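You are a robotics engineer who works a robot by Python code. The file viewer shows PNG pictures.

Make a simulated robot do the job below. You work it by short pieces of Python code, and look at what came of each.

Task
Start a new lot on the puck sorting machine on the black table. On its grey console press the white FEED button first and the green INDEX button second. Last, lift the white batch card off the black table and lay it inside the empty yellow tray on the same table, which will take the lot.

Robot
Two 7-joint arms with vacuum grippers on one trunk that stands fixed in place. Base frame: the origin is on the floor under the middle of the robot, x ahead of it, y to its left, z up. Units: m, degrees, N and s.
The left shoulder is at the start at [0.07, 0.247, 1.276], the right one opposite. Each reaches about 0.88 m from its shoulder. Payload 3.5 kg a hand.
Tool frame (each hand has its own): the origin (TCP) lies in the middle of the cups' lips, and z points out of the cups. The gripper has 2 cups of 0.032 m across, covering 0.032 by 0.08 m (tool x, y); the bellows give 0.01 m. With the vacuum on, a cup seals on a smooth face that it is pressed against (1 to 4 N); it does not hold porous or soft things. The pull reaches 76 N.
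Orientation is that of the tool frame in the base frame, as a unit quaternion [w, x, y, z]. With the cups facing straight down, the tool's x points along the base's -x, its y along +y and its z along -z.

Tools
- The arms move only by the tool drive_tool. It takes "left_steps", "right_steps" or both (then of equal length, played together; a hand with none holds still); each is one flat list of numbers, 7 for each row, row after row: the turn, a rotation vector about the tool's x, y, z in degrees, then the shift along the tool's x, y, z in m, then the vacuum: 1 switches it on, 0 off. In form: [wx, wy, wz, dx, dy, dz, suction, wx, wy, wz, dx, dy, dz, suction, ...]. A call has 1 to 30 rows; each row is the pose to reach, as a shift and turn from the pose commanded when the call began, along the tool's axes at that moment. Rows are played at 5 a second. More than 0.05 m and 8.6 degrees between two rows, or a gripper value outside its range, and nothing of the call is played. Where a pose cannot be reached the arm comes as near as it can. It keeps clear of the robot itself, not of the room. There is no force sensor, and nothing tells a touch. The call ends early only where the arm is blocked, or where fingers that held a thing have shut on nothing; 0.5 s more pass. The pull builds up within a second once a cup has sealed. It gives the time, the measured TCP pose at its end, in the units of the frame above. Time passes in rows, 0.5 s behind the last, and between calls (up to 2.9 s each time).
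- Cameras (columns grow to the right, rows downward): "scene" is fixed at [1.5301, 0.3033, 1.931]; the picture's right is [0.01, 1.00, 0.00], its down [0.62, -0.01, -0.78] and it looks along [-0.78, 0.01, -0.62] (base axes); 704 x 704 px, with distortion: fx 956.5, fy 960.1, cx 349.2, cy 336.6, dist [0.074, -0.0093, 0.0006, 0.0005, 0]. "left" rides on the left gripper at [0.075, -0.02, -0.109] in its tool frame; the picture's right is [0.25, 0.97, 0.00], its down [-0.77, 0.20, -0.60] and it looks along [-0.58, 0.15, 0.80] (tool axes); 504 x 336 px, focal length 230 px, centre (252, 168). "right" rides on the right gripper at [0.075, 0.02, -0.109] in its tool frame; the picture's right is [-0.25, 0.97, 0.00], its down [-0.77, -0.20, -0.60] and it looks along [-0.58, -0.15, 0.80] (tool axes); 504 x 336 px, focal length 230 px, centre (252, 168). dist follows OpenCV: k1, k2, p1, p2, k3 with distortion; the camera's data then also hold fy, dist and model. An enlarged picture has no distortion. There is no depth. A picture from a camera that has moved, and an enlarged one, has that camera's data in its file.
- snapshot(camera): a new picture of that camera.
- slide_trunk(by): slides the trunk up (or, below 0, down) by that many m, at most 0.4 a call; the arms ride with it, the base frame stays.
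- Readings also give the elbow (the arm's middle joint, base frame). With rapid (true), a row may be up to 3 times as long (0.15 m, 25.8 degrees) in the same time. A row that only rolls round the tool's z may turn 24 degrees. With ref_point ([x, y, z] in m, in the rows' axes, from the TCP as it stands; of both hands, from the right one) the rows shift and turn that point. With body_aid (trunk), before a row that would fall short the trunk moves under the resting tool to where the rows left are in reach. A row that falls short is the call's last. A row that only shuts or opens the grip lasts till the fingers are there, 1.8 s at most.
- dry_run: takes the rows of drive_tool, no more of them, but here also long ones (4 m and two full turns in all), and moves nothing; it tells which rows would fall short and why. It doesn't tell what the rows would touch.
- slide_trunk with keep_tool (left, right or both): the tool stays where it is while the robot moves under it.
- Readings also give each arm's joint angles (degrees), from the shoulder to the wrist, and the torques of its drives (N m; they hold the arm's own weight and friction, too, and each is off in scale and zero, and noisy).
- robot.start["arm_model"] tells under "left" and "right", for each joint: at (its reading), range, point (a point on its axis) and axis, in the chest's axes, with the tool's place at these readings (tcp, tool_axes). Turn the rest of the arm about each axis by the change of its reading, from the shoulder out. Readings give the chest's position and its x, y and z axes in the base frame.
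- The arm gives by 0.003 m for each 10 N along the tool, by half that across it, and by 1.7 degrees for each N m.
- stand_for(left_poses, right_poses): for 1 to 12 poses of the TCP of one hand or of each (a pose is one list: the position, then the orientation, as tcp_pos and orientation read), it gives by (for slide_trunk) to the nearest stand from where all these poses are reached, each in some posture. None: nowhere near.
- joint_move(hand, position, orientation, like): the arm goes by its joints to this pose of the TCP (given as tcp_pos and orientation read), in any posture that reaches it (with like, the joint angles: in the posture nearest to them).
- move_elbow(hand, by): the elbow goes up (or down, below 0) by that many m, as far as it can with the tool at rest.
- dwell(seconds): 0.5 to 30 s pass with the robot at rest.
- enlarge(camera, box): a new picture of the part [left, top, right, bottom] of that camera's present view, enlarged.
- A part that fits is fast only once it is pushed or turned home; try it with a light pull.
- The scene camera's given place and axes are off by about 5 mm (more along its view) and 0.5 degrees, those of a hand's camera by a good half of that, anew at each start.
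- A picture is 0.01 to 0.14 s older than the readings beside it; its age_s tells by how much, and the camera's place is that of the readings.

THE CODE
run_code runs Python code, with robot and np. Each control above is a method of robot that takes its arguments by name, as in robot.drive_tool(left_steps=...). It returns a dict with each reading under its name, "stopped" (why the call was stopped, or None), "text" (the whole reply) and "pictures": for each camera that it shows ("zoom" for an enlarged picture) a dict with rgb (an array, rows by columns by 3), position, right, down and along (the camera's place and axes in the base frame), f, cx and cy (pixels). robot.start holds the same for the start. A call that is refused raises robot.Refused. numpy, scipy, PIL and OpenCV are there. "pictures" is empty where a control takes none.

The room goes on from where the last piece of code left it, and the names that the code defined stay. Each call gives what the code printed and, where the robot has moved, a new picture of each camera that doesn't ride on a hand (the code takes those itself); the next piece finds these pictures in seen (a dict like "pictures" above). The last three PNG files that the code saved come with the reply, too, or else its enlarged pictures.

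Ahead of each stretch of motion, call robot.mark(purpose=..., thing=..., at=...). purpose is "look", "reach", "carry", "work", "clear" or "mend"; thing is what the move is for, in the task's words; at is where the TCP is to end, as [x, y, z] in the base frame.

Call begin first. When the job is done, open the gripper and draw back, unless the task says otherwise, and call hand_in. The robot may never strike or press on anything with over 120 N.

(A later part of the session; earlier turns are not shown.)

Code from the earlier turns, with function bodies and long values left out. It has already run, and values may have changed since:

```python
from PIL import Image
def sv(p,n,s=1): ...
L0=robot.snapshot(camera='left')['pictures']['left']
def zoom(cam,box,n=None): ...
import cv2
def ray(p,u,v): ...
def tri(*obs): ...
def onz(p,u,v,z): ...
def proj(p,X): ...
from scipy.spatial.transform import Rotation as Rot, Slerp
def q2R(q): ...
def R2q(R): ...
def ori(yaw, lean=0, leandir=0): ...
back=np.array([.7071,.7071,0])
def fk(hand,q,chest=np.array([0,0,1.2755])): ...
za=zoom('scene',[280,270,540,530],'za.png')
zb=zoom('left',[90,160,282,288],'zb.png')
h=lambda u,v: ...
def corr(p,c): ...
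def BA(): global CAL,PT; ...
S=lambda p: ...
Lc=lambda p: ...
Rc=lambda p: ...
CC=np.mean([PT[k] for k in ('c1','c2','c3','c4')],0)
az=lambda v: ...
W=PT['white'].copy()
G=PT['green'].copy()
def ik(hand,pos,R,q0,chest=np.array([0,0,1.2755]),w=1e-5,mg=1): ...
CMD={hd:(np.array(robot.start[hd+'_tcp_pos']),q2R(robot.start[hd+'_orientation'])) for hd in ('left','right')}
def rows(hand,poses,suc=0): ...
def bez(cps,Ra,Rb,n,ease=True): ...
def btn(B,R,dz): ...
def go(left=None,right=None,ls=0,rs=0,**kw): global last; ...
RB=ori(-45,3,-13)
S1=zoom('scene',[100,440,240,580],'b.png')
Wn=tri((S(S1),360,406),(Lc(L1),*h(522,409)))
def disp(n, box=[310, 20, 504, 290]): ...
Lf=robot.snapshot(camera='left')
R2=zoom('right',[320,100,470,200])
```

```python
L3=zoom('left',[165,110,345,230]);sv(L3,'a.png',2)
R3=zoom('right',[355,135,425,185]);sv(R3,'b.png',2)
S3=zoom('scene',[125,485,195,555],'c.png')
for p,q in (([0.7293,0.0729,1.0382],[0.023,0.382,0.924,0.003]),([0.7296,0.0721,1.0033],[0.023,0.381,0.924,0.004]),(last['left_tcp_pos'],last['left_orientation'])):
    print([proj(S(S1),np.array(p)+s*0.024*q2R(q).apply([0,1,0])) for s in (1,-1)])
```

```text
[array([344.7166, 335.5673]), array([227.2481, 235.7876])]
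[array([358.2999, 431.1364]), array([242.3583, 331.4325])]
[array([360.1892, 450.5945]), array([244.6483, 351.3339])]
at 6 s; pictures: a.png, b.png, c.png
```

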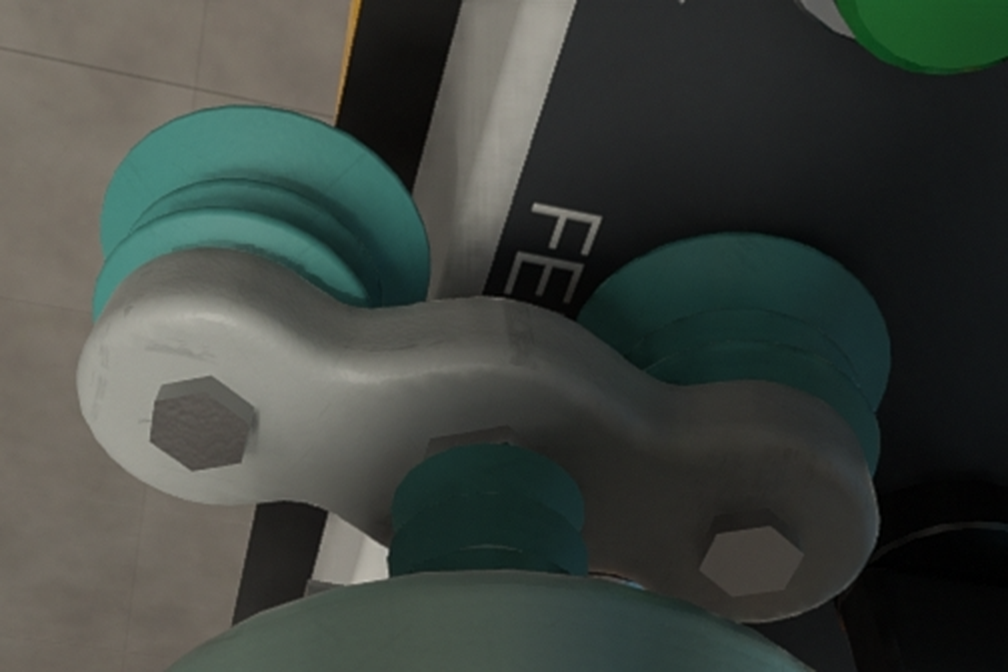

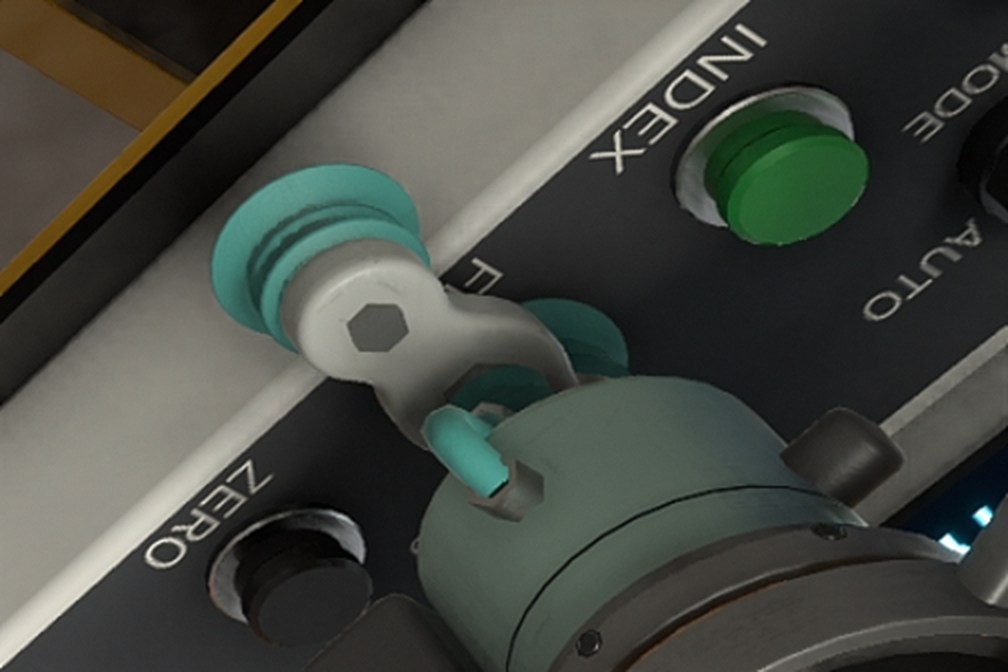

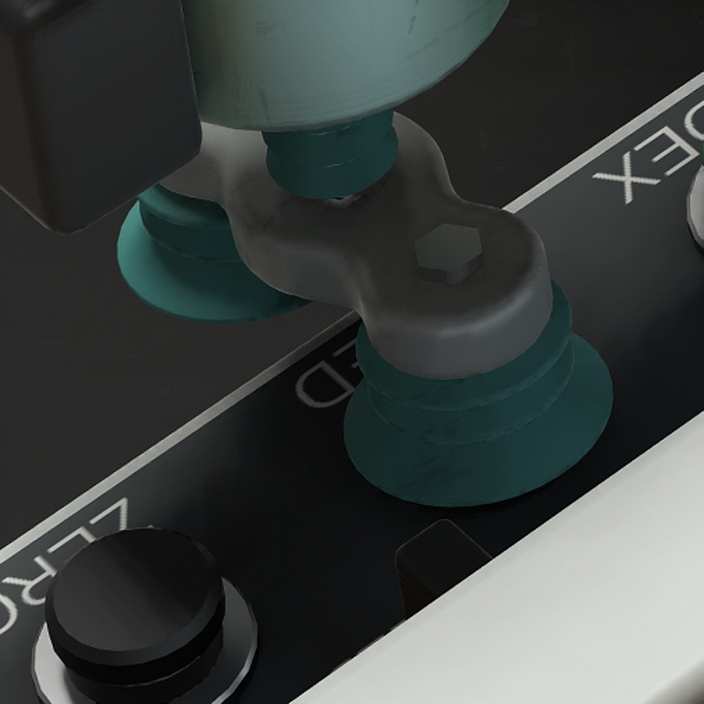

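```python
robot.mark(purpose='work',thing='white FEED button',at=[float(x) for x in btn(W,RB,-0.024)-0.002*back])
go([(btn(W,RB,d)-b*back,RB) for d,b in ((-0.018,0.0007),(-0.021,0.0014),(-0.024,0.002))])
Lf=robot.snapshot(camera='left');sv(Lf['pictures']['left'],'a.png',2)
S2=zoom('scene',[100,440,240,580],'b.png')
M1=zoom('scene',[340,400,610,670],'c.png')
```

```text
time_s: 7.5
left_tcp_pos: [0.7265, 0.07, 0.9926]
left_orientation: [0.025, 0.382, 0.924, 0.006]
left_joint angles: [95.9, -14.9, -10.4, 28.5, -25.6, -62.0, -7.6]
left_joint torques: [17.22, 1.8, 0.54, -4.48, 0.2, 0.24, -0.06]
left_elbow: [0.4183, 0.1586, 1.2827]
right_tcp_pos: [0.4388, -0.1605, 1.3224]
right_orientation: [0.0, -0.001, 1.0, 0.0]
right_joint angles: [155.4, 21.4, 55.4, 105.6, 70.1, -55.6, -15.0]
right_joint torques: [12.43, -0.57, 4.77, -5.98, -0.07, 0.14, -0.29]
right_elbow: [0.2268, -0.351, 1.5781]
left joints allow a turn about the tool's z of: [170.0, -230.0]
trunk travel left (down, up): [-0.771, 0.069]
chest position: [0.0004, -0.0019, 1.2749]
chest axes: [[1.0, 0.0, 0.0006], [0.0, 1.0, 0.0004], [-0.0006, -0.0004, 1.0]]
left err [-0.0016 -0.0024  0.0038] [0.2117 0.014  0.083 ]
at 7 s; pictures: scene, a.png, b.png, c.png
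```

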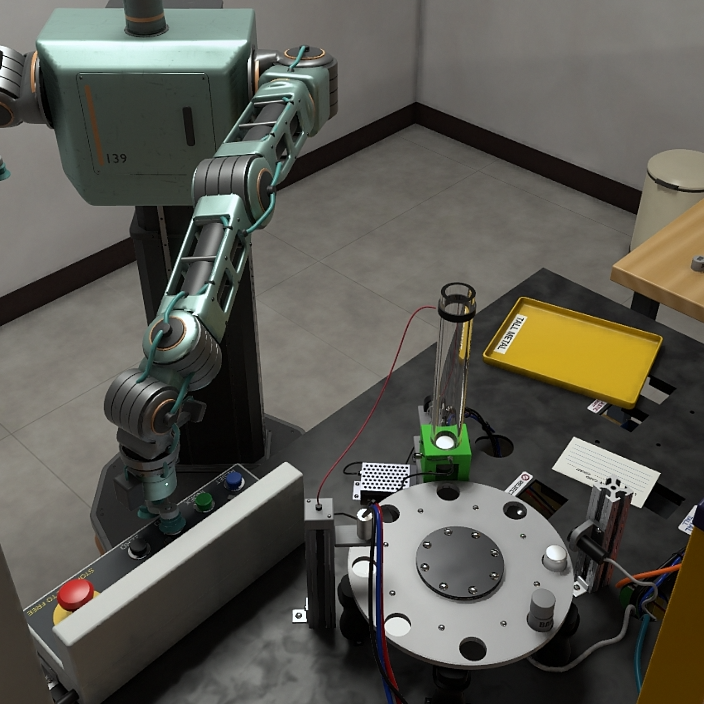

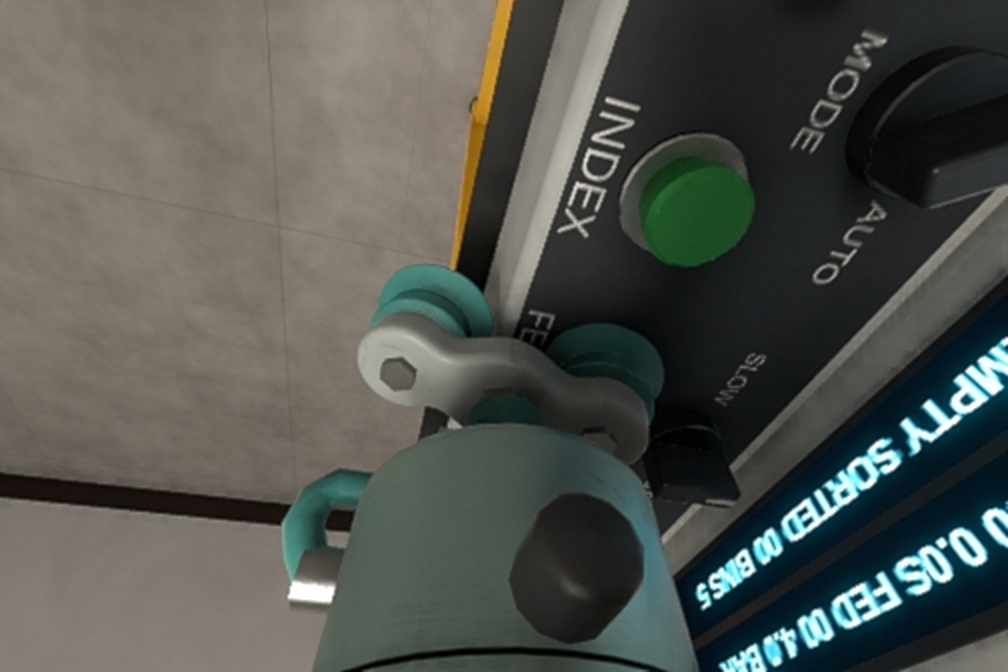

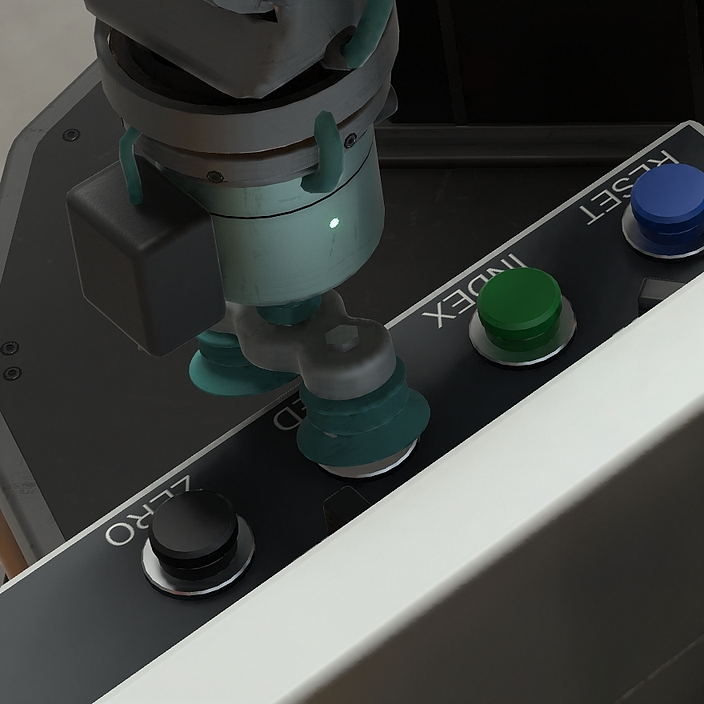

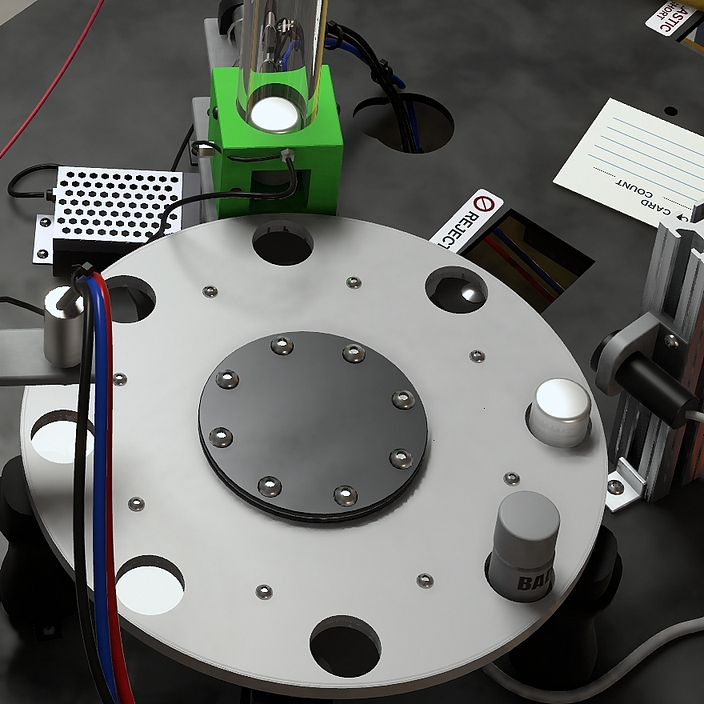

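```python
row=np.array([.7071,-.7071,0]);p=Lc(Lf['pictures']['left'])
rel=lambda X,B:np.array([(X-B)@back,(X-B)@row,(X-B)[2]])
Wt=Wn[0];Gt=Wt+(G-W)
print('green top',rel(onz(p,*h(698,216),1.012),Gt))
for n,uv,z in [('mode base front',(846,150),1.001),('mode base far',(950,45),1.001),('mode base near',(900,195),1.001),('mode handle front',(932,205),1.024)]: print(n,rel(onz(p,*h(*uv),z),Gt))
for n,uv,z in [('speed base',(690,412),1.001),('speed top a',(655,500),1.024),('speed top b',(738,503),1.024)]: print(n,rel(onz(p,*h(*uv),z),Wt))
for n,uv in [('speed handle corner',(345,485)),('b',(326,497))]: print(n,rel(onz(S(S2),*uv,1.024),Wt))
for n,uv in [('mode handle corner',(642,279)),('b',(640,298))]: print(n,rel(onz(S(S2),*uv,1.024),Gt))
q=zoom('left',[250,140,400,270]);Image.fromarray((255*(q['rgb']/255.)**0.5).astype('uint8')).resize((1008,672),Image.LANCZOS).save('a.png')
q=zoom('scene',[140,495,210,565]);Image.fromarray((255*(q['rgb']/255.)**0.6).astype('uint8')).save('b.png')
```

```text
green top [ 0.0001 -0.0011 -0.0002]
mode base front [ 0.0288 -0.018  -0.0112]
mode base far [ 0.034  -0.0384 -0.0112]
mode base near [ 0.0475 -0.0127 -0.0112]
mode handle front [ 0.0313 -0.0168  0.0118]
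speed base [ 0.0386  0.0141 -0.0112]
speed top a [0.0276 0.0303 0.0118]
speed top b [0.0532 0.0261 0.0118]
speed handle corner [0.0265 0.0224 0.0118]
b [0.0262 0.0278 0.0118]
mode handle corner [ 0.0267 -0.0195  0.0118]
b [ 0.0312 -0.0152  0.0118]
at 7 s; pictures: a.png, b.png
```

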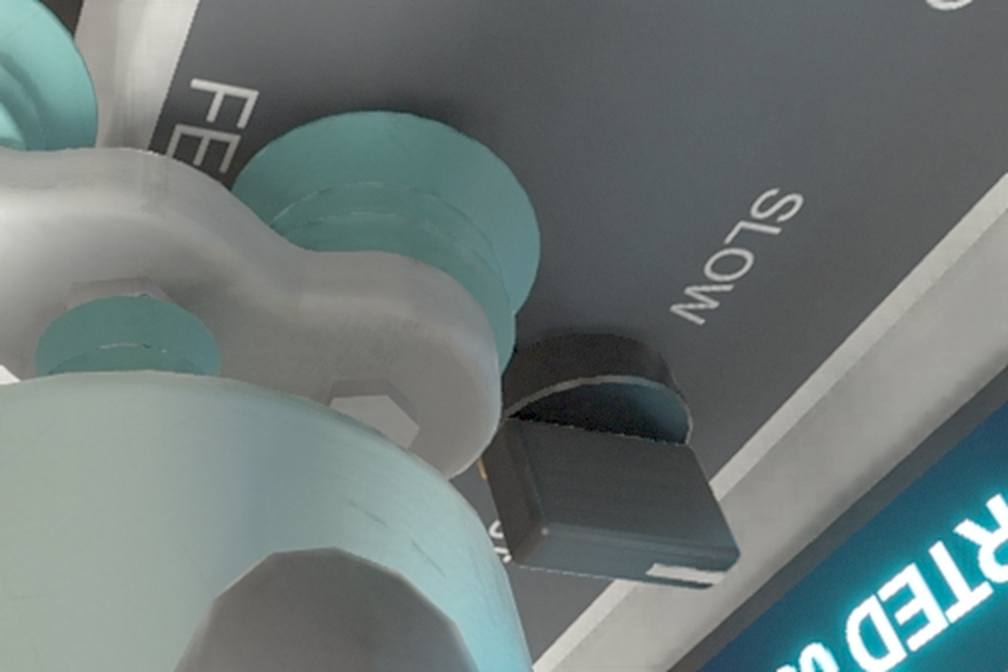

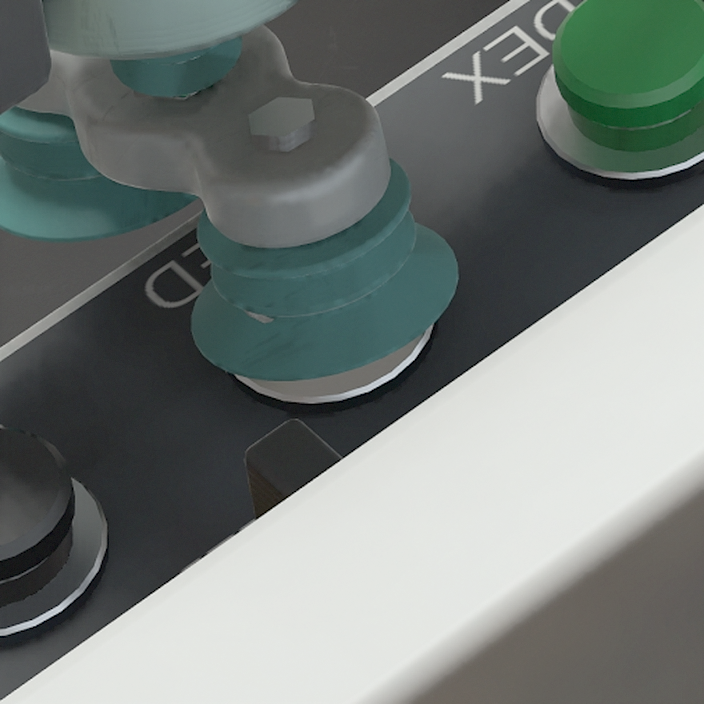

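```python
offW=0.0135*back-0.004*row
robot.mark(purpose='mend',thing='white FEED button',at=[float(x) for x in btn(W,RB,0.007)+offW])
go([(btn(W,RB,d)+f*offW,RB) for d,f in ((-0.014,0),(-0.002,0),(0.008,0.05),(0.011,0.55),(0.007,1))])
L4=zoom('left',[165,100,345,220]);sv(L4,'a.png',2)
S4=zoom('scene',[120,465,230,575],'b.png')
```

```text
time_s: 9.0
left_tcp_pos: [0.7361, 0.0842, 1.0184]
left_orientation: [0.023, 0.381, 0.924, 0.004]
left_joint angles: [97.6, -13.0, -8.7, 27.0, -25.8, -65.6, -8.9]
left_joint torques: [19.01, 1.12, 0.28, -6.03, 0.15, 0.07, -0.13]
left_elbow: [0.4207, 0.1745, 1.2919]
right_tcp_pos: [0.4395, -0.1605, 1.3223]
right_orientation: [0.0, -0.001, 1.0, 0.0]
right_joint angles: [155.4, 21.4, 55.4, 105.6, 70.1, -55.6, -15.0]
right_joint torques: [12.46, -1.41, 4.84, -6.08, -0.1, 0.12, -0.33]
right_elbow: [0.2301, -0.3544, 1.5767]
left joints allow a turn about the tool's z of: [170.0, -230.0]
trunk travel left (down, up): [-0.771, 0.069]
chest position: [0.001, -0.0019, 1.2749]
chest axes: [[1.0, 0.0, 0.0001], [0.0, 1.0, 0.0003], [-0.0001, -0.0003, 1.0]]
left err [-0.0001 -0.002  -0.0014] [0.0848 0.3129 0.1839]
at 9 s; pictures: scene, a.png, b.png
```

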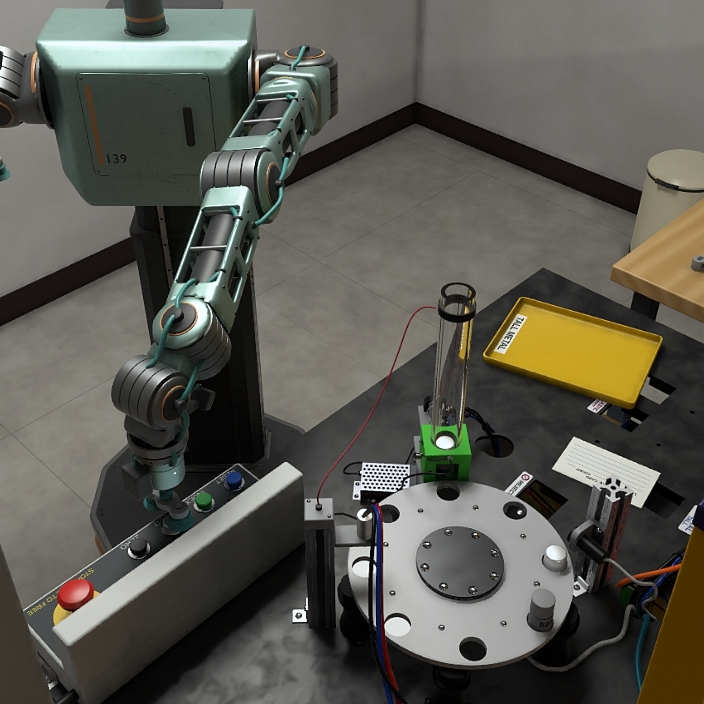

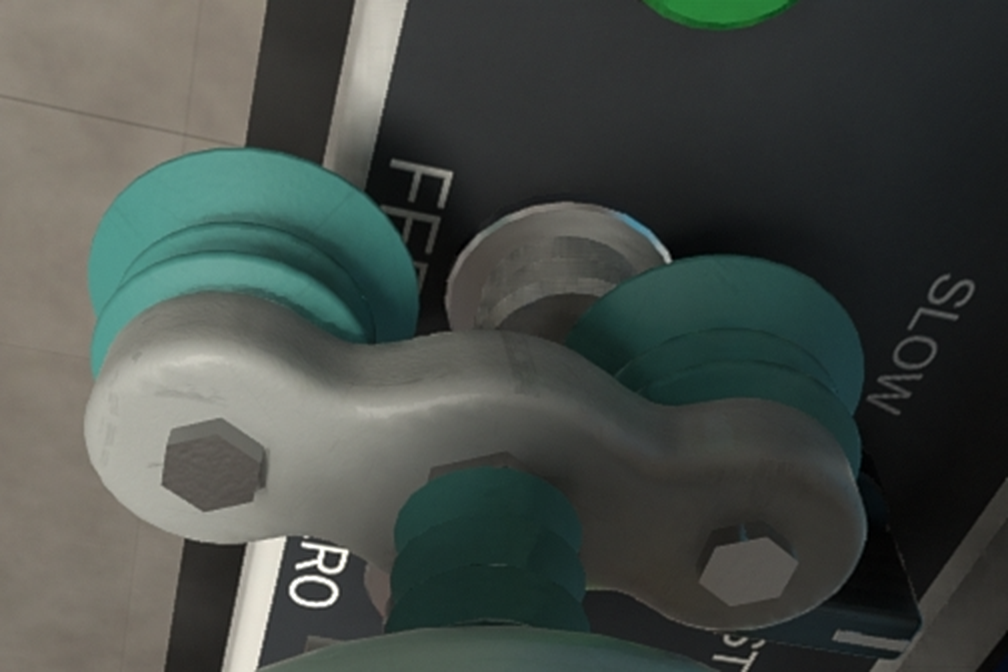

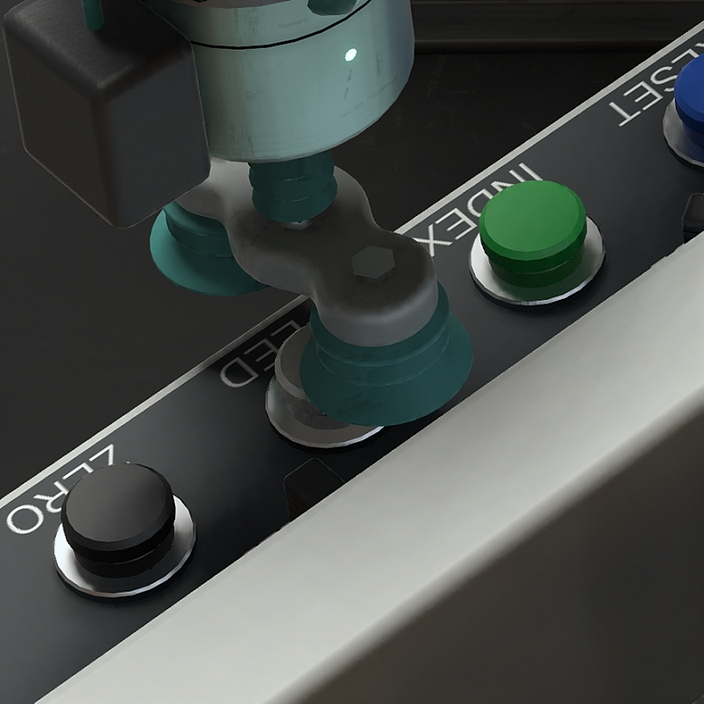

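```python
robot.mark(purpose='work',thing='white FEED button',at=[float(x) for x in btn(W,RB,-0.017)+offW])
go([(btn(W,RB,d)+offW,RB) for d in (0.001,-0.005,-0.010,-0.014,-0.017)])
Lf=robot.snapshot(camera='left');sv(Lf['pictures']['left'],'a.png',2)
S5=zoom('scene',[120,465,230,575],'b.png')
M1=zoom('scene',[340,400,610,670],'c.png')
```

```text
time_s: 10.2
left_tcp_pos: [0.7362, 0.0834, 0.9989]
left_orientation: [0.025, 0.381, 0.924, 0.006]
left_joint angles: [94.8, -13.2, -9.1, 25.0, -24.2, -64.9, -9.9]
left_joint torques: [16.86, 2.05, -0.39, -3.84, 0.34, 0.28, -0.1]
left_elbow: [0.4199, 0.1695, 1.2732]
right_tcp_pos: [0.4372, -0.1617, 1.3218]
right_orientation: [0.0, -0.001, 1.0, 0.0]
right_joint angles: [155.3, 21.4, 55.4, 105.6, 70.1, -55.6, -15.0]
right_joint torques: [12.37, -0.65, 4.71, -5.89, -0.06, 0.08, -0.3]
right_elbow: [0.2301, -0.3544, 1.5767]
left joints allow a turn about the tool's z of: [170.0, -230.0]
trunk travel left (down, up): [-0.771, 0.069]
chest position: [-0.0012, 0.0001, 1.2767]
chest axes: [[1.0, -0.0001, 0.0009], [0.0001, 1.0, 0.0005], [-0.0009, -0.0005, 1.0]]
left err [-0.     -0.0028  0.0031] [0.2088 0.0135 0.1889]
at 11 s; pictures: scene, a.png, b.png, c.png
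```

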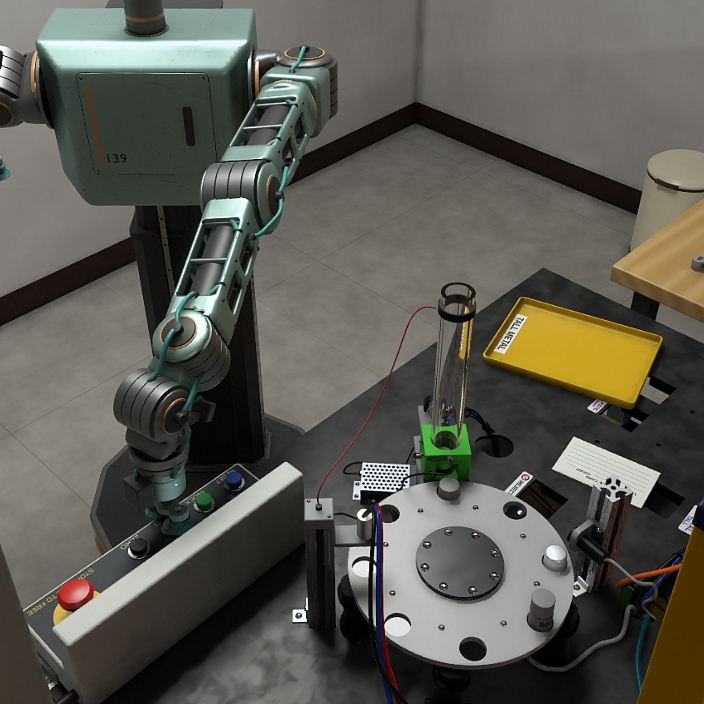

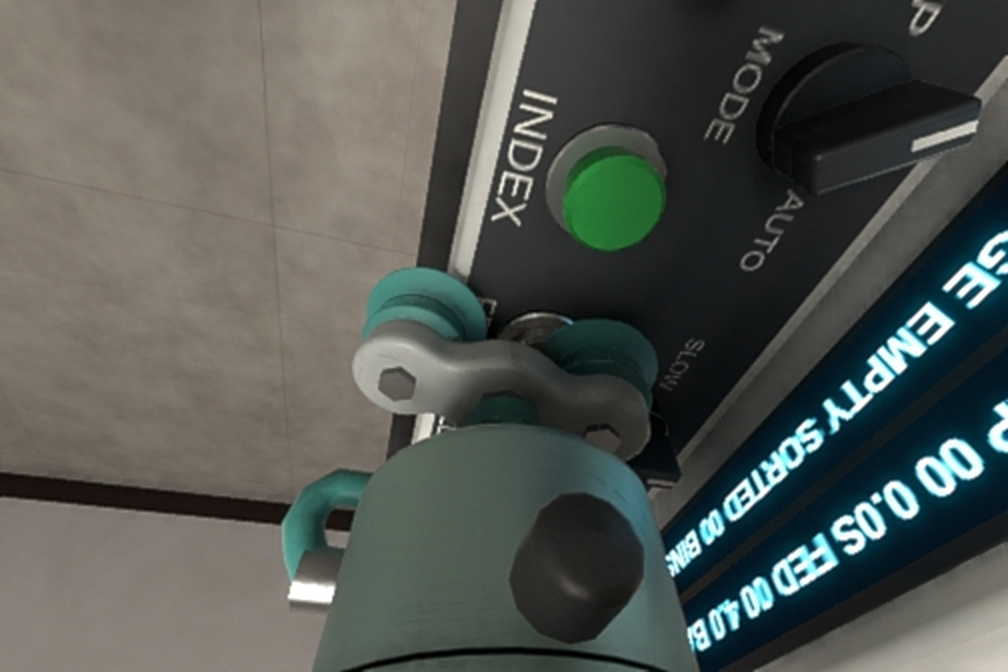

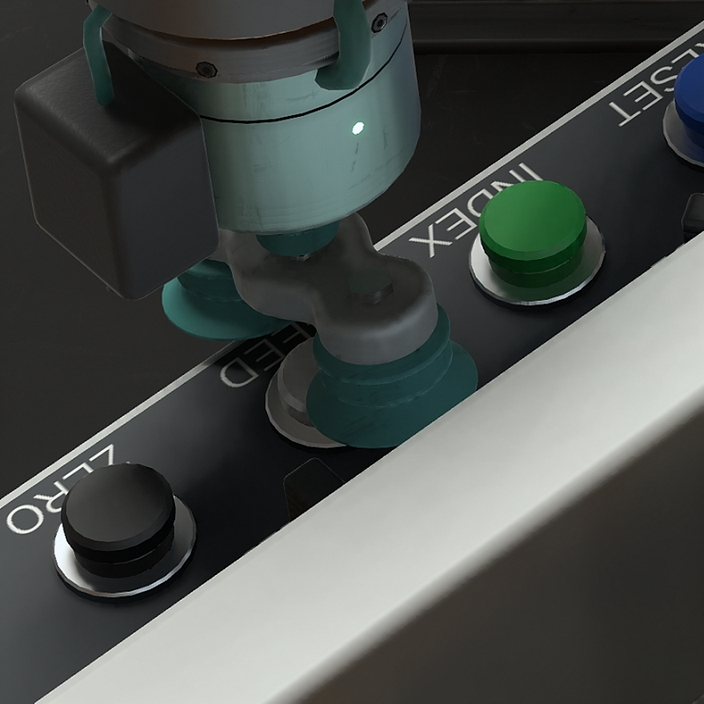

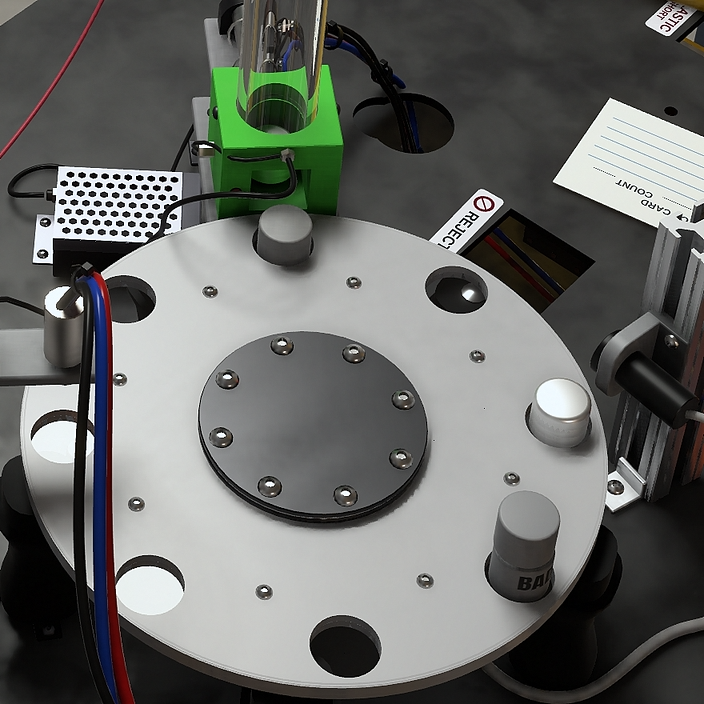

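```python
offG=0.0135*back+0.003*row
A=btn(W,RB,0)+offW;B=btn(G,RB,0)+offG;Z=np.array([0,0,1.])
robot.mark(purpose='reach',thing='green INDEX button',at=[float(x) for x in B+0.007*Z])
go([(A+(B-A)*f+d*Z,RB) for d,f in ((-0.007,0),(0.007,0.02),(0.016,0.25),(0.017,0.65),(0.013,0.93),(0.007,1))])
disp('a.png',[300,20,504,336])
L4=zoom('left',[165,100,345,220]);sv(L4,'b.png',2)
M1=zoom('scene',[390,400,510,520],'c.png')
```

```text
time_s: 12.6
left_tcp_pos: [0.7072, 0.1153, 1.0195]
left_orientation: [0.026, 0.381, 0.924, 0.005]
left_joint angles: [108.3, -15.5, -15.5, 50.1, -32.2, -50.8, -7.9]
left_joint torques: [18.2, 2.9, -0.72, -4.76, 0.11, 0.12, -0.16]
left_elbow: [0.4079, 0.1573, 1.3569]
right_tcp_pos: [0.4386, -0.1614, 1.3219]
right_orientation: [0.0, -0.001, 1.0, 0.0]
right_joint angles: [155.4, 21.4, 55.4, 105.6, 70.1, -55.6, -15.1]
right_joint torques: [12.06, -0.39, 4.88, -6.19, -0.09, 0.13, -0.3]
right_elbow: [0.2278, -0.3505, 1.5786]
left joints allow a turn about the tool's z of: [200.0, -270.0]
trunk travel left (down, up): [-0.771, 0.069]
chest position: [-0.0012, -0.0009, 1.2753]
chest axes: [[1.0, 0.0, -0.0003], [0.0, 1.0, 0.0], [0.0003, 0.0, 1.0]]
left err [ 0.0014 -0.0012 -0.0003] [ 0.0591 -0.0485  0.1854]
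at 13 s; pictures: scene, a.png, b.png, c.png
```

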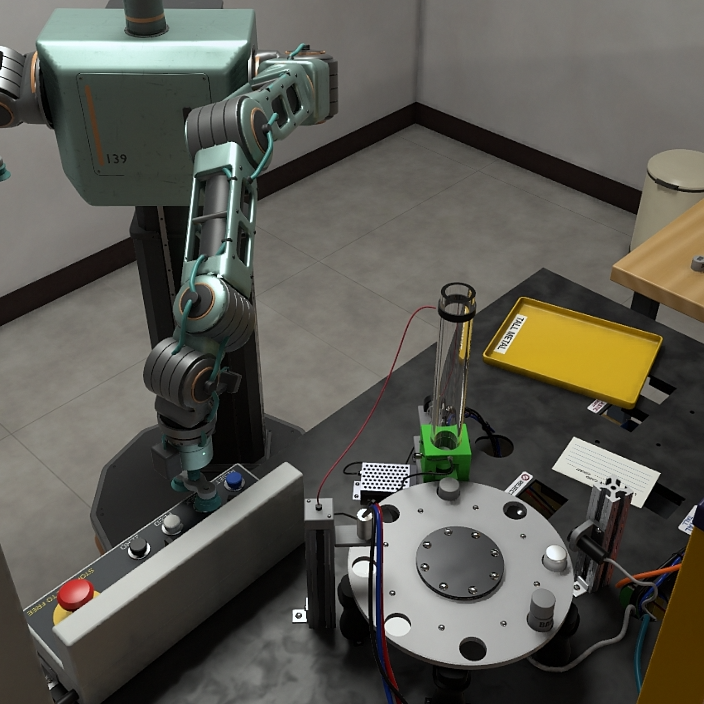

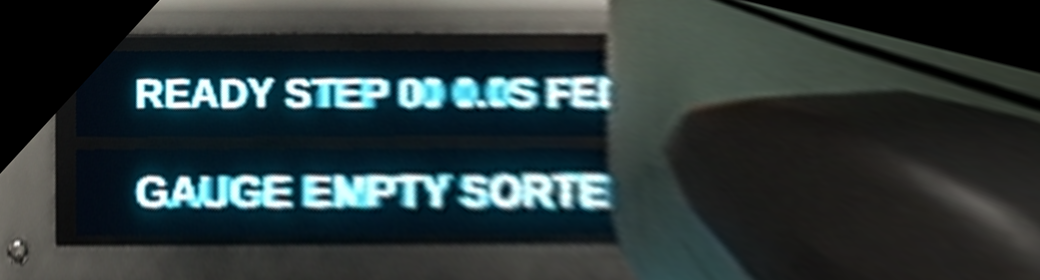

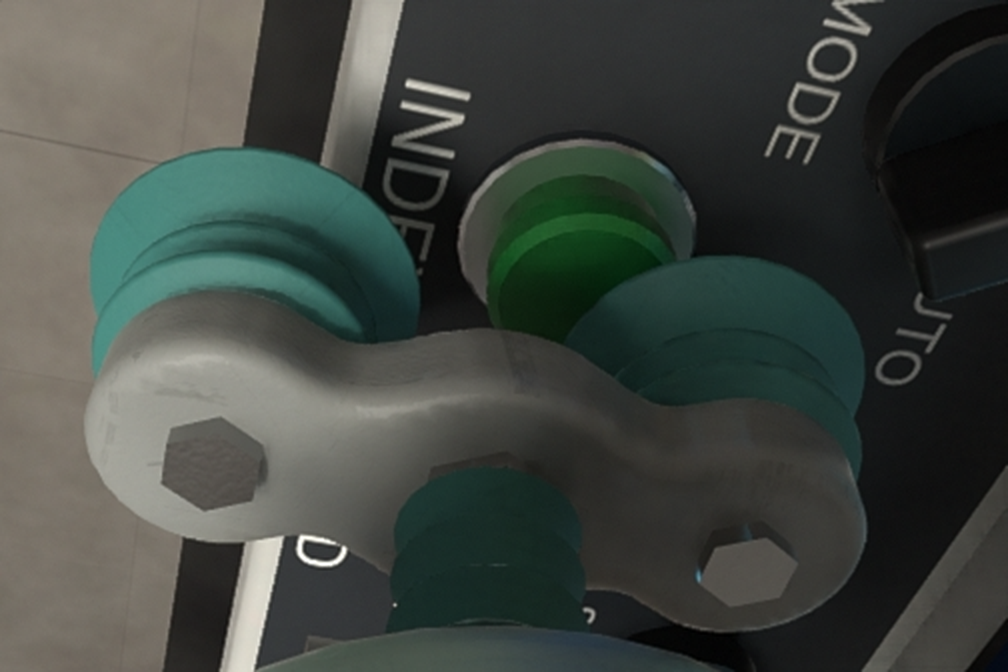

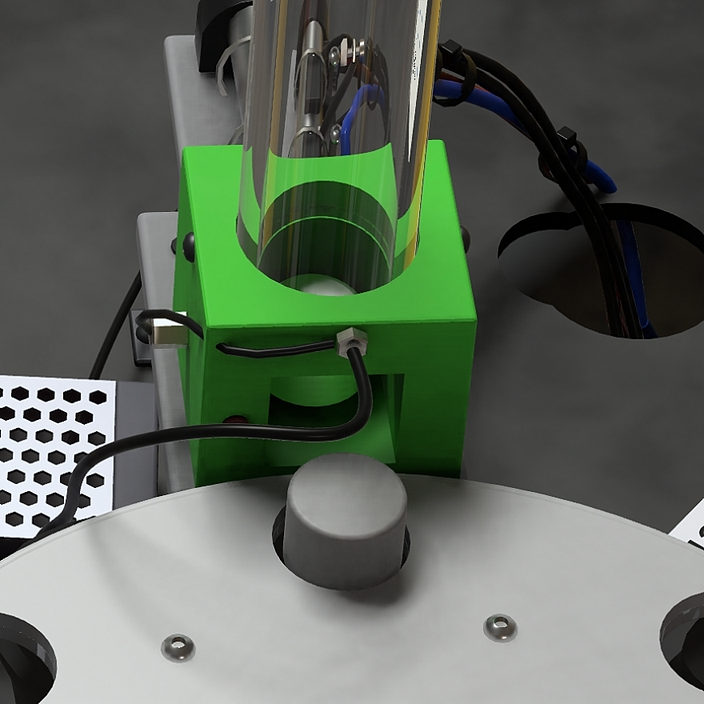

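```python
robot.mark(purpose='work',thing='green INDEX button',at=[float(x) for x in B-0.0175*Z])
go([(B+d*Z,RB) for d in (0.001,-0.005,-0.010,-0.014,-0.0175)])
disp('a.png',[300,20,504,336])
L4=zoom('left',[165,100,345,220]);sv(L4,'b.png',2)
M1=zoom('scene',[340,400,610,670],'c.png')
```

```text
time_s: 13.9
left_tcp_pos: [0.7045, 0.1138, 0.9979]
left_orientation: [0.027, 0.382, 0.924, 0.006]
left_joint angles: [105.6, -15.7, -16.0, 48.9, -31.0, -49.4, -8.4]
left_joint torques: [16.33, 2.97, -1.36, -3.04, 0.57, 0.23, -0.13]
left_elbow: [0.411, 0.1581, 1.3427]
right_tcp_pos: [0.4378, -0.1616, 1.3221]
right_orientation: [0.001, -0.001, 1.0, 0.0]
right_joint angles: [155.3, 21.4, 55.4, 105.6, 70.1, -55.6, -15.0]
right_joint torques: [12.34, -0.87, 4.44, -5.74, -0.12, 0.15, -0.34]
right_elbow: [0.2303, -0.3549, 1.5795]
left joints allow a turn about the tool's z of: [200.0, -270.0]
trunk travel left (down, up): [-0.771, 0.069]
chest position: [-0.0015, -0.0005, 1.2768]
chest axes: [[1.0, -0.0002, 0.0009], [0.0002, 1.0, 0.0005], [-0.0009, -0.0005, 1.0]]
left err [-0.0013 -0.0027  0.0026] [ 0.1241 -0.1977  0.082 ]
at 14 s; pictures: scene, a.png, b.png, c.png
```

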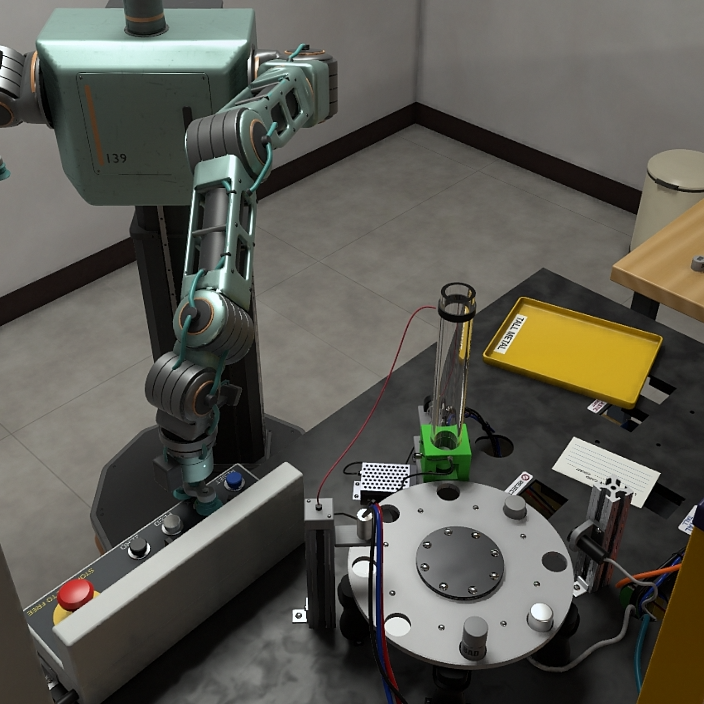

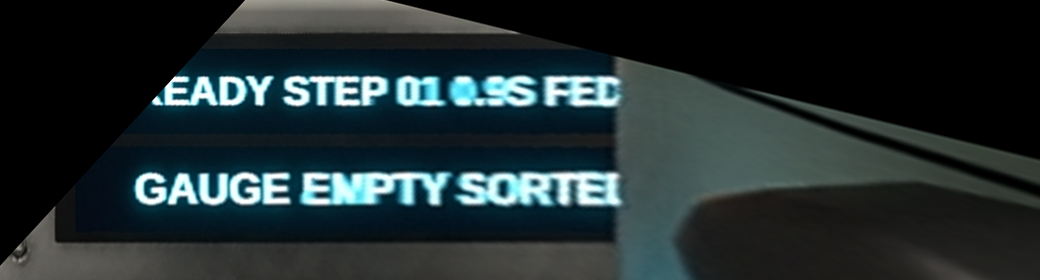

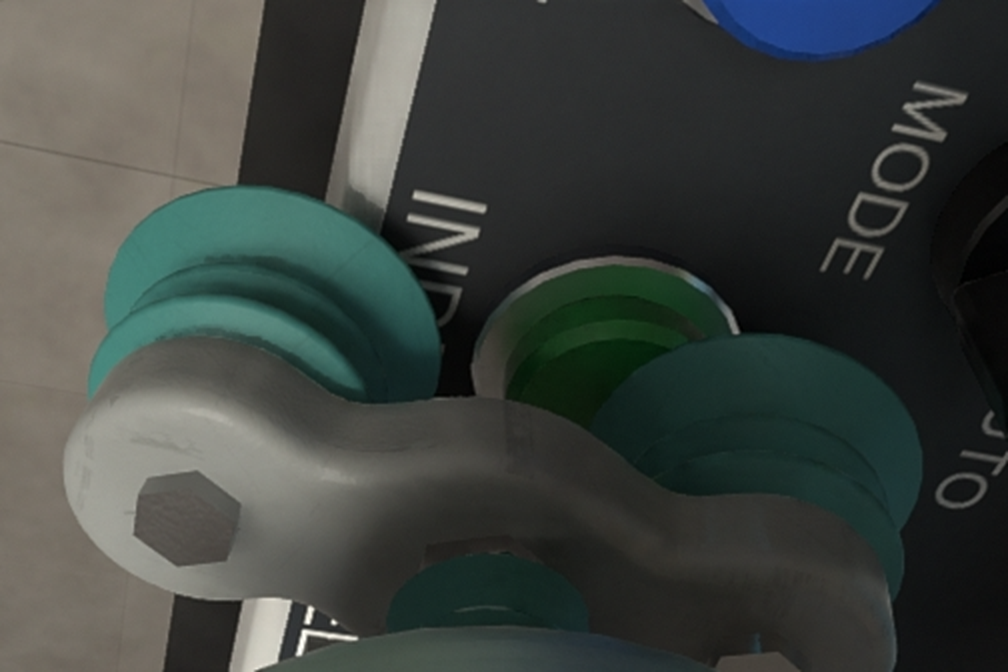

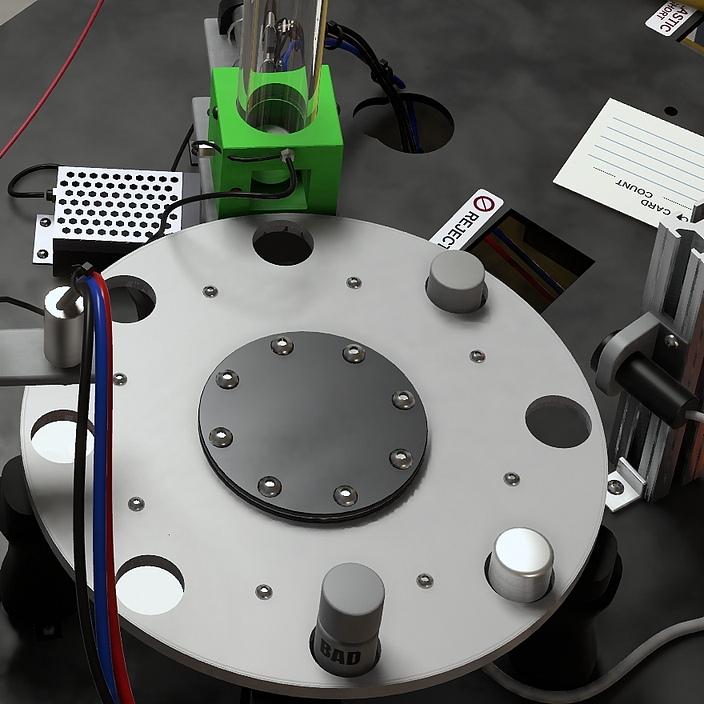

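```python
from scipy.interpolate import PchipInterpolator, CubicSpline
print('feeder end',onz(S(za),400,345,1.08),onz(S(za),376,370,1.04),onz(Lc(L0),*h(440,203),0.95),'wire foot',tri((S(za),435,342),(Lc(zb),*h(545,227))))
def spl(wps,Ra,Rb,n,k=0.3):
    wps=np.array(wps,float);t=np.r_[0,np.cumsum(np.linalg.norm(np.diff(wps,axis=0),axis=1))]
    f=PchipInterpolator(t,wps);ts=np.linspace(0,t[-1],500);pp=f(ts);s=np.r_[0,np.cumsum(np.linalg.norm(np.diff(pp,axis=0),axis=1))];s/=s[-1]
    sl=Slerp([0,1],Rot.concatenate([Ra,Rb]))
    x=(np.arange(n)+.5)/n;v=np.minimum(1,0.15+np.minimum(x,1-x)/k);u=np.clip(np.cumsum(v)/v.sum(),0,1)
    return [(f(np.interp(ui,s,ts)),sl(ui)) for ui in u]
RC=ori(-34.1)
lo=RC.apply([0,1,0]);ac=RC.apply([1,0,0])
PK=CC-0.012*lo+0.005*ac;print(PK)
lp=spl([CMD['left'][0],B+0.03*Z,[0.61,0.165,1.14],[0.48,0.32,1.20],[0.465,0.48,1.19],[0.54,0.62,1.11],PK+0.06*Z,PK+0.03*Z],RB,RC,27)
print(np.linalg.norm(np.diff([CMD['left'][0]]+[p for p,_ in lp],axis=0),axis=1).round(3))
print(robot.dry_run(left_steps=rows('left',lp+[(PK+0.01*Z,RC),(PK-0.009*Z,RC)]))['text'])
q=np.array(last['left_joint angles'])
for p,R in lp+[(PK-0.009*Z,RC)]:
    q,e=ik('left',p,R,q);print(p,q.round(0),round(e,4),fk('left',q)[2][3])
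```

```text
feeder end [0.5976 0.4154 1.08  ] [0.5721 0.407  1.04  ] [0.5629 0.423  0.95  ] wire foot (array([0.6661, 0.4209, 1.144 ]), [0.0023, 0.0023])
[0.5995 0.6606 0.9526]
[0.009 0.014 0.02  0.025 0.03  0.036 0.041 0.043 0.043 0.043 0.043 0.043
 0.043 0.043 0.043 0.043 0.043 0.043 0.043 0.043 0.041 0.036 0.03  0.025
 0.02  0.014 0.009]
every row is in reach
[0.7058 0.1165 1.0044] [107. -15. -16.  50. -32. -50.  -8.] 0.0 [0.4104 0.1593 1.3462]
[0.7058 0.1165 1.0189] [108. -15. -15.  50. -32. -51.  -8.] 0.0 [0.4084 0.1597 1.3558]
[0.7058 0.1165 1.0387] [110. -15. -15.  51. -33. -52.  -7.] 0.0 [0.4055 0.1608 1.3681]
[0.7007 0.1186 1.0628] [114. -15. -15.  53. -34. -53.  -7.] 0.0 [0.3991 0.16   1.3883]
[0.6832 0.1263 1.0864] [119. -16. -15.  61. -36. -51.  -7.] 0.0 [0.3851 0.154  1.4192]
[0.6576 0.1383 1.1084] [126. -18. -17.  70. -37. -48.  -8.] 0.0 [0.3655 0.1458 1.4517]
[0.6265 0.1546 1.1296] [132. -19. -18.  80. -39. -45. -10.] 0.0 [0.3419 0.1378 1.4823]
[0.5947 0.1762 1.1493] [138. -20. -20.  89. -41. -43. -13.] 0.0 [0.3185 0.133  1.5077]
[0.5638 0.2014 1.1658] [143. -21. -23.  97. -42. -41. -17.] 0.0 [0.2973 0.1312 1.5277]
[0.5344 0.2297 1.1799] [147. -21. -26. 104. -43. -40. -22.] 0.0 [0.2793 0.1324 1.5433]
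[0.5077 0.2616 1.1912] [149. -20. -30. 109. -44. -40. -27.] 0.0 [0.2661 0.1378 1.5553]
[0.4865 0.2983 1.1987] [151. -19. -35. 112. -43. -41. -33.] 0.0 [0.2606 0.1497 1.5633]
[0.4766 0.3402 1.1998] [150. -15. -40. 113. -43. -41. -39.] 0.0 [0.2667 0.1712 1.5657]
[0.471  0.383  1.1981] [148. -11. -44. 111. -42. -41. -44.] 0.0 [0.2761 0.1975 1.5647]
[0.4671 0.4259 1.1953] [146.  -7. -48. 109. -42. -42. -48.] 0.0 [0.2856 0.2268 1.5613]
[0.4651 0.4688 1.1913] [144.  -2. -51. 105. -41. -43. -51.] 0.0 [0.2942 0.2589 1.555 ]
[0.4698 0.5106 1.183 ] [142.   4. -52.  99. -41. -44. -53.] 0.0 [0.3037 0.2941 1.5432]
[0.4855 0.5475 1.1673] [138.  10. -52.  91. -41. -46. -53.] 0.0 [0.3152 0.3307 1.5231]
[0.506  0.5798 1.1473] [134.  16. -49.  82. -40. -48. -51.] 0.0 [0.3255 0.3658 1.4969]
[0.5286 0.6079 1.1236] [129.  22. -46.  72. -39. -51. -50.] 0.0 [0.3338 0.399  1.4643]
[0.551  0.6296 1.0969] [124.  27. -40.  62. -37. -54. -48.] 0.0 [0.3403 0.4272 1.4266]
[0.5721 0.6444 1.0721] [117.  32. -34.  51. -35. -58. -47.] 0.0 [0.3441 0.4489 1.3868]
[0.5884 0.6543 1.0484] [110.  35. -26.  41. -32. -62. -47.] 0.0 [0.3459 0.464  1.3467]
[0.5978 0.6597 1.0258] [104.  37. -20.  33. -28. -66. -49.] 0.0 [0.3466 0.4715 1.3124]
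[0.5995 0.6606 1.0062] [100.  38. -17.  30. -27. -66. -50.] 0.0 [0.3471 0.4732 1.2933]
[0.5995 0.6606 0.9917] [ 97.  38. -15.  28. -26. -66. -50.] 0.0 [0.3472 0.4737 1.2811]
[0.5995 0.6606 0.9826] [ 96.  38. -14.  27. -25. -65. -50.] 0.0 [0.347  0.474  1.2729]
[0.5995 0.6606 0.9436] [ 87.  39.  -6.  20. -20. -66. -55.] 0.0 [0.3443 0.4732 1.2326]
at 14 s; pictures: scene
```

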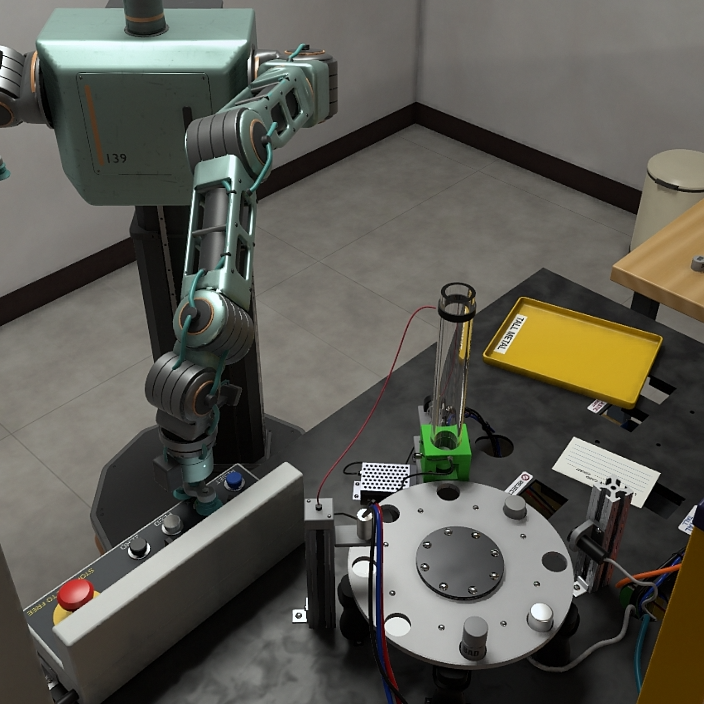

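```python
robot.mark(purpose='reach',thing='white batch card',at=[float(x) for x in PK+0.03*Z])
go(lp)
L6=zoom('left',[132,70,372,230]);sv(L6,'a.png',2)
S6=zoom('scene',[530,370,690,530],'b.png')
R6=zoom('right',[370,125,490,215]);Image.fromarray(R6['rgb']).resize((1008,672),Image.LANCZOS).rotate(140,expand=True).save('c.png')
for k in ('c1','c2','c3','c4'):print(k,proj(Lc(L6),PT[k])*2,proj(S(S6),PT[k]))
```

```text
time_s: 20.1
left_tcp_pos: [0.5984, 0.6606, 0.9809]
left_orientation: [-0.001, 0.293, 0.956, -0.001]
left_joint angles: [97.4, 37.9, -12.9, 30.0, -19.6, -64.8, -55.3]
left_joint torques: [15.58, -2.02, -0.25, -5.23, -0.06, 0.19, -0.09]
left_elbow: [0.3474, 0.4719, 1.2832]
right_tcp_pos: [0.4397, -0.16, 1.3224]
right_orientation: [0.0, -0.001, 1.0, 0.0]
right_joint angles: [155.5, 21.3, 55.3, 105.4, 70.3, -55.8, -15.3]
right_joint torques: [12.74, -0.96, 4.31, -5.93, 0.03, 0.13, -0.34]
right_elbow: [0.2276, -0.3538, 1.5789]
left joints allow a turn about the tool's z of: [130.0, -270.0]
trunk travel left (down, up): [-0.771, 0.069]
chest position: [-0.0008, 0.0005, 1.2753]
chest axes: [[1.0, 0.0001, -0.0002], [-0.0001, 1.0, -0.0003], [0.0002, 0.0003, 1.0]]
left err [-0.0011  0.     -0.0017] [-0.076   0.1432  0.0209]
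c1 [193.4716  -6.0345] [195.5793 294.3224]
c2 [168.5009 425.8204] [ 98.3691 436.2584]
c3 [1029.0828  214.6751] [572.8875 450.7794]
c4 [815.0431 547.9807] [486.5846 604.2922]
at 20 s; pictures: scene, a.png, b.png, c.png
```

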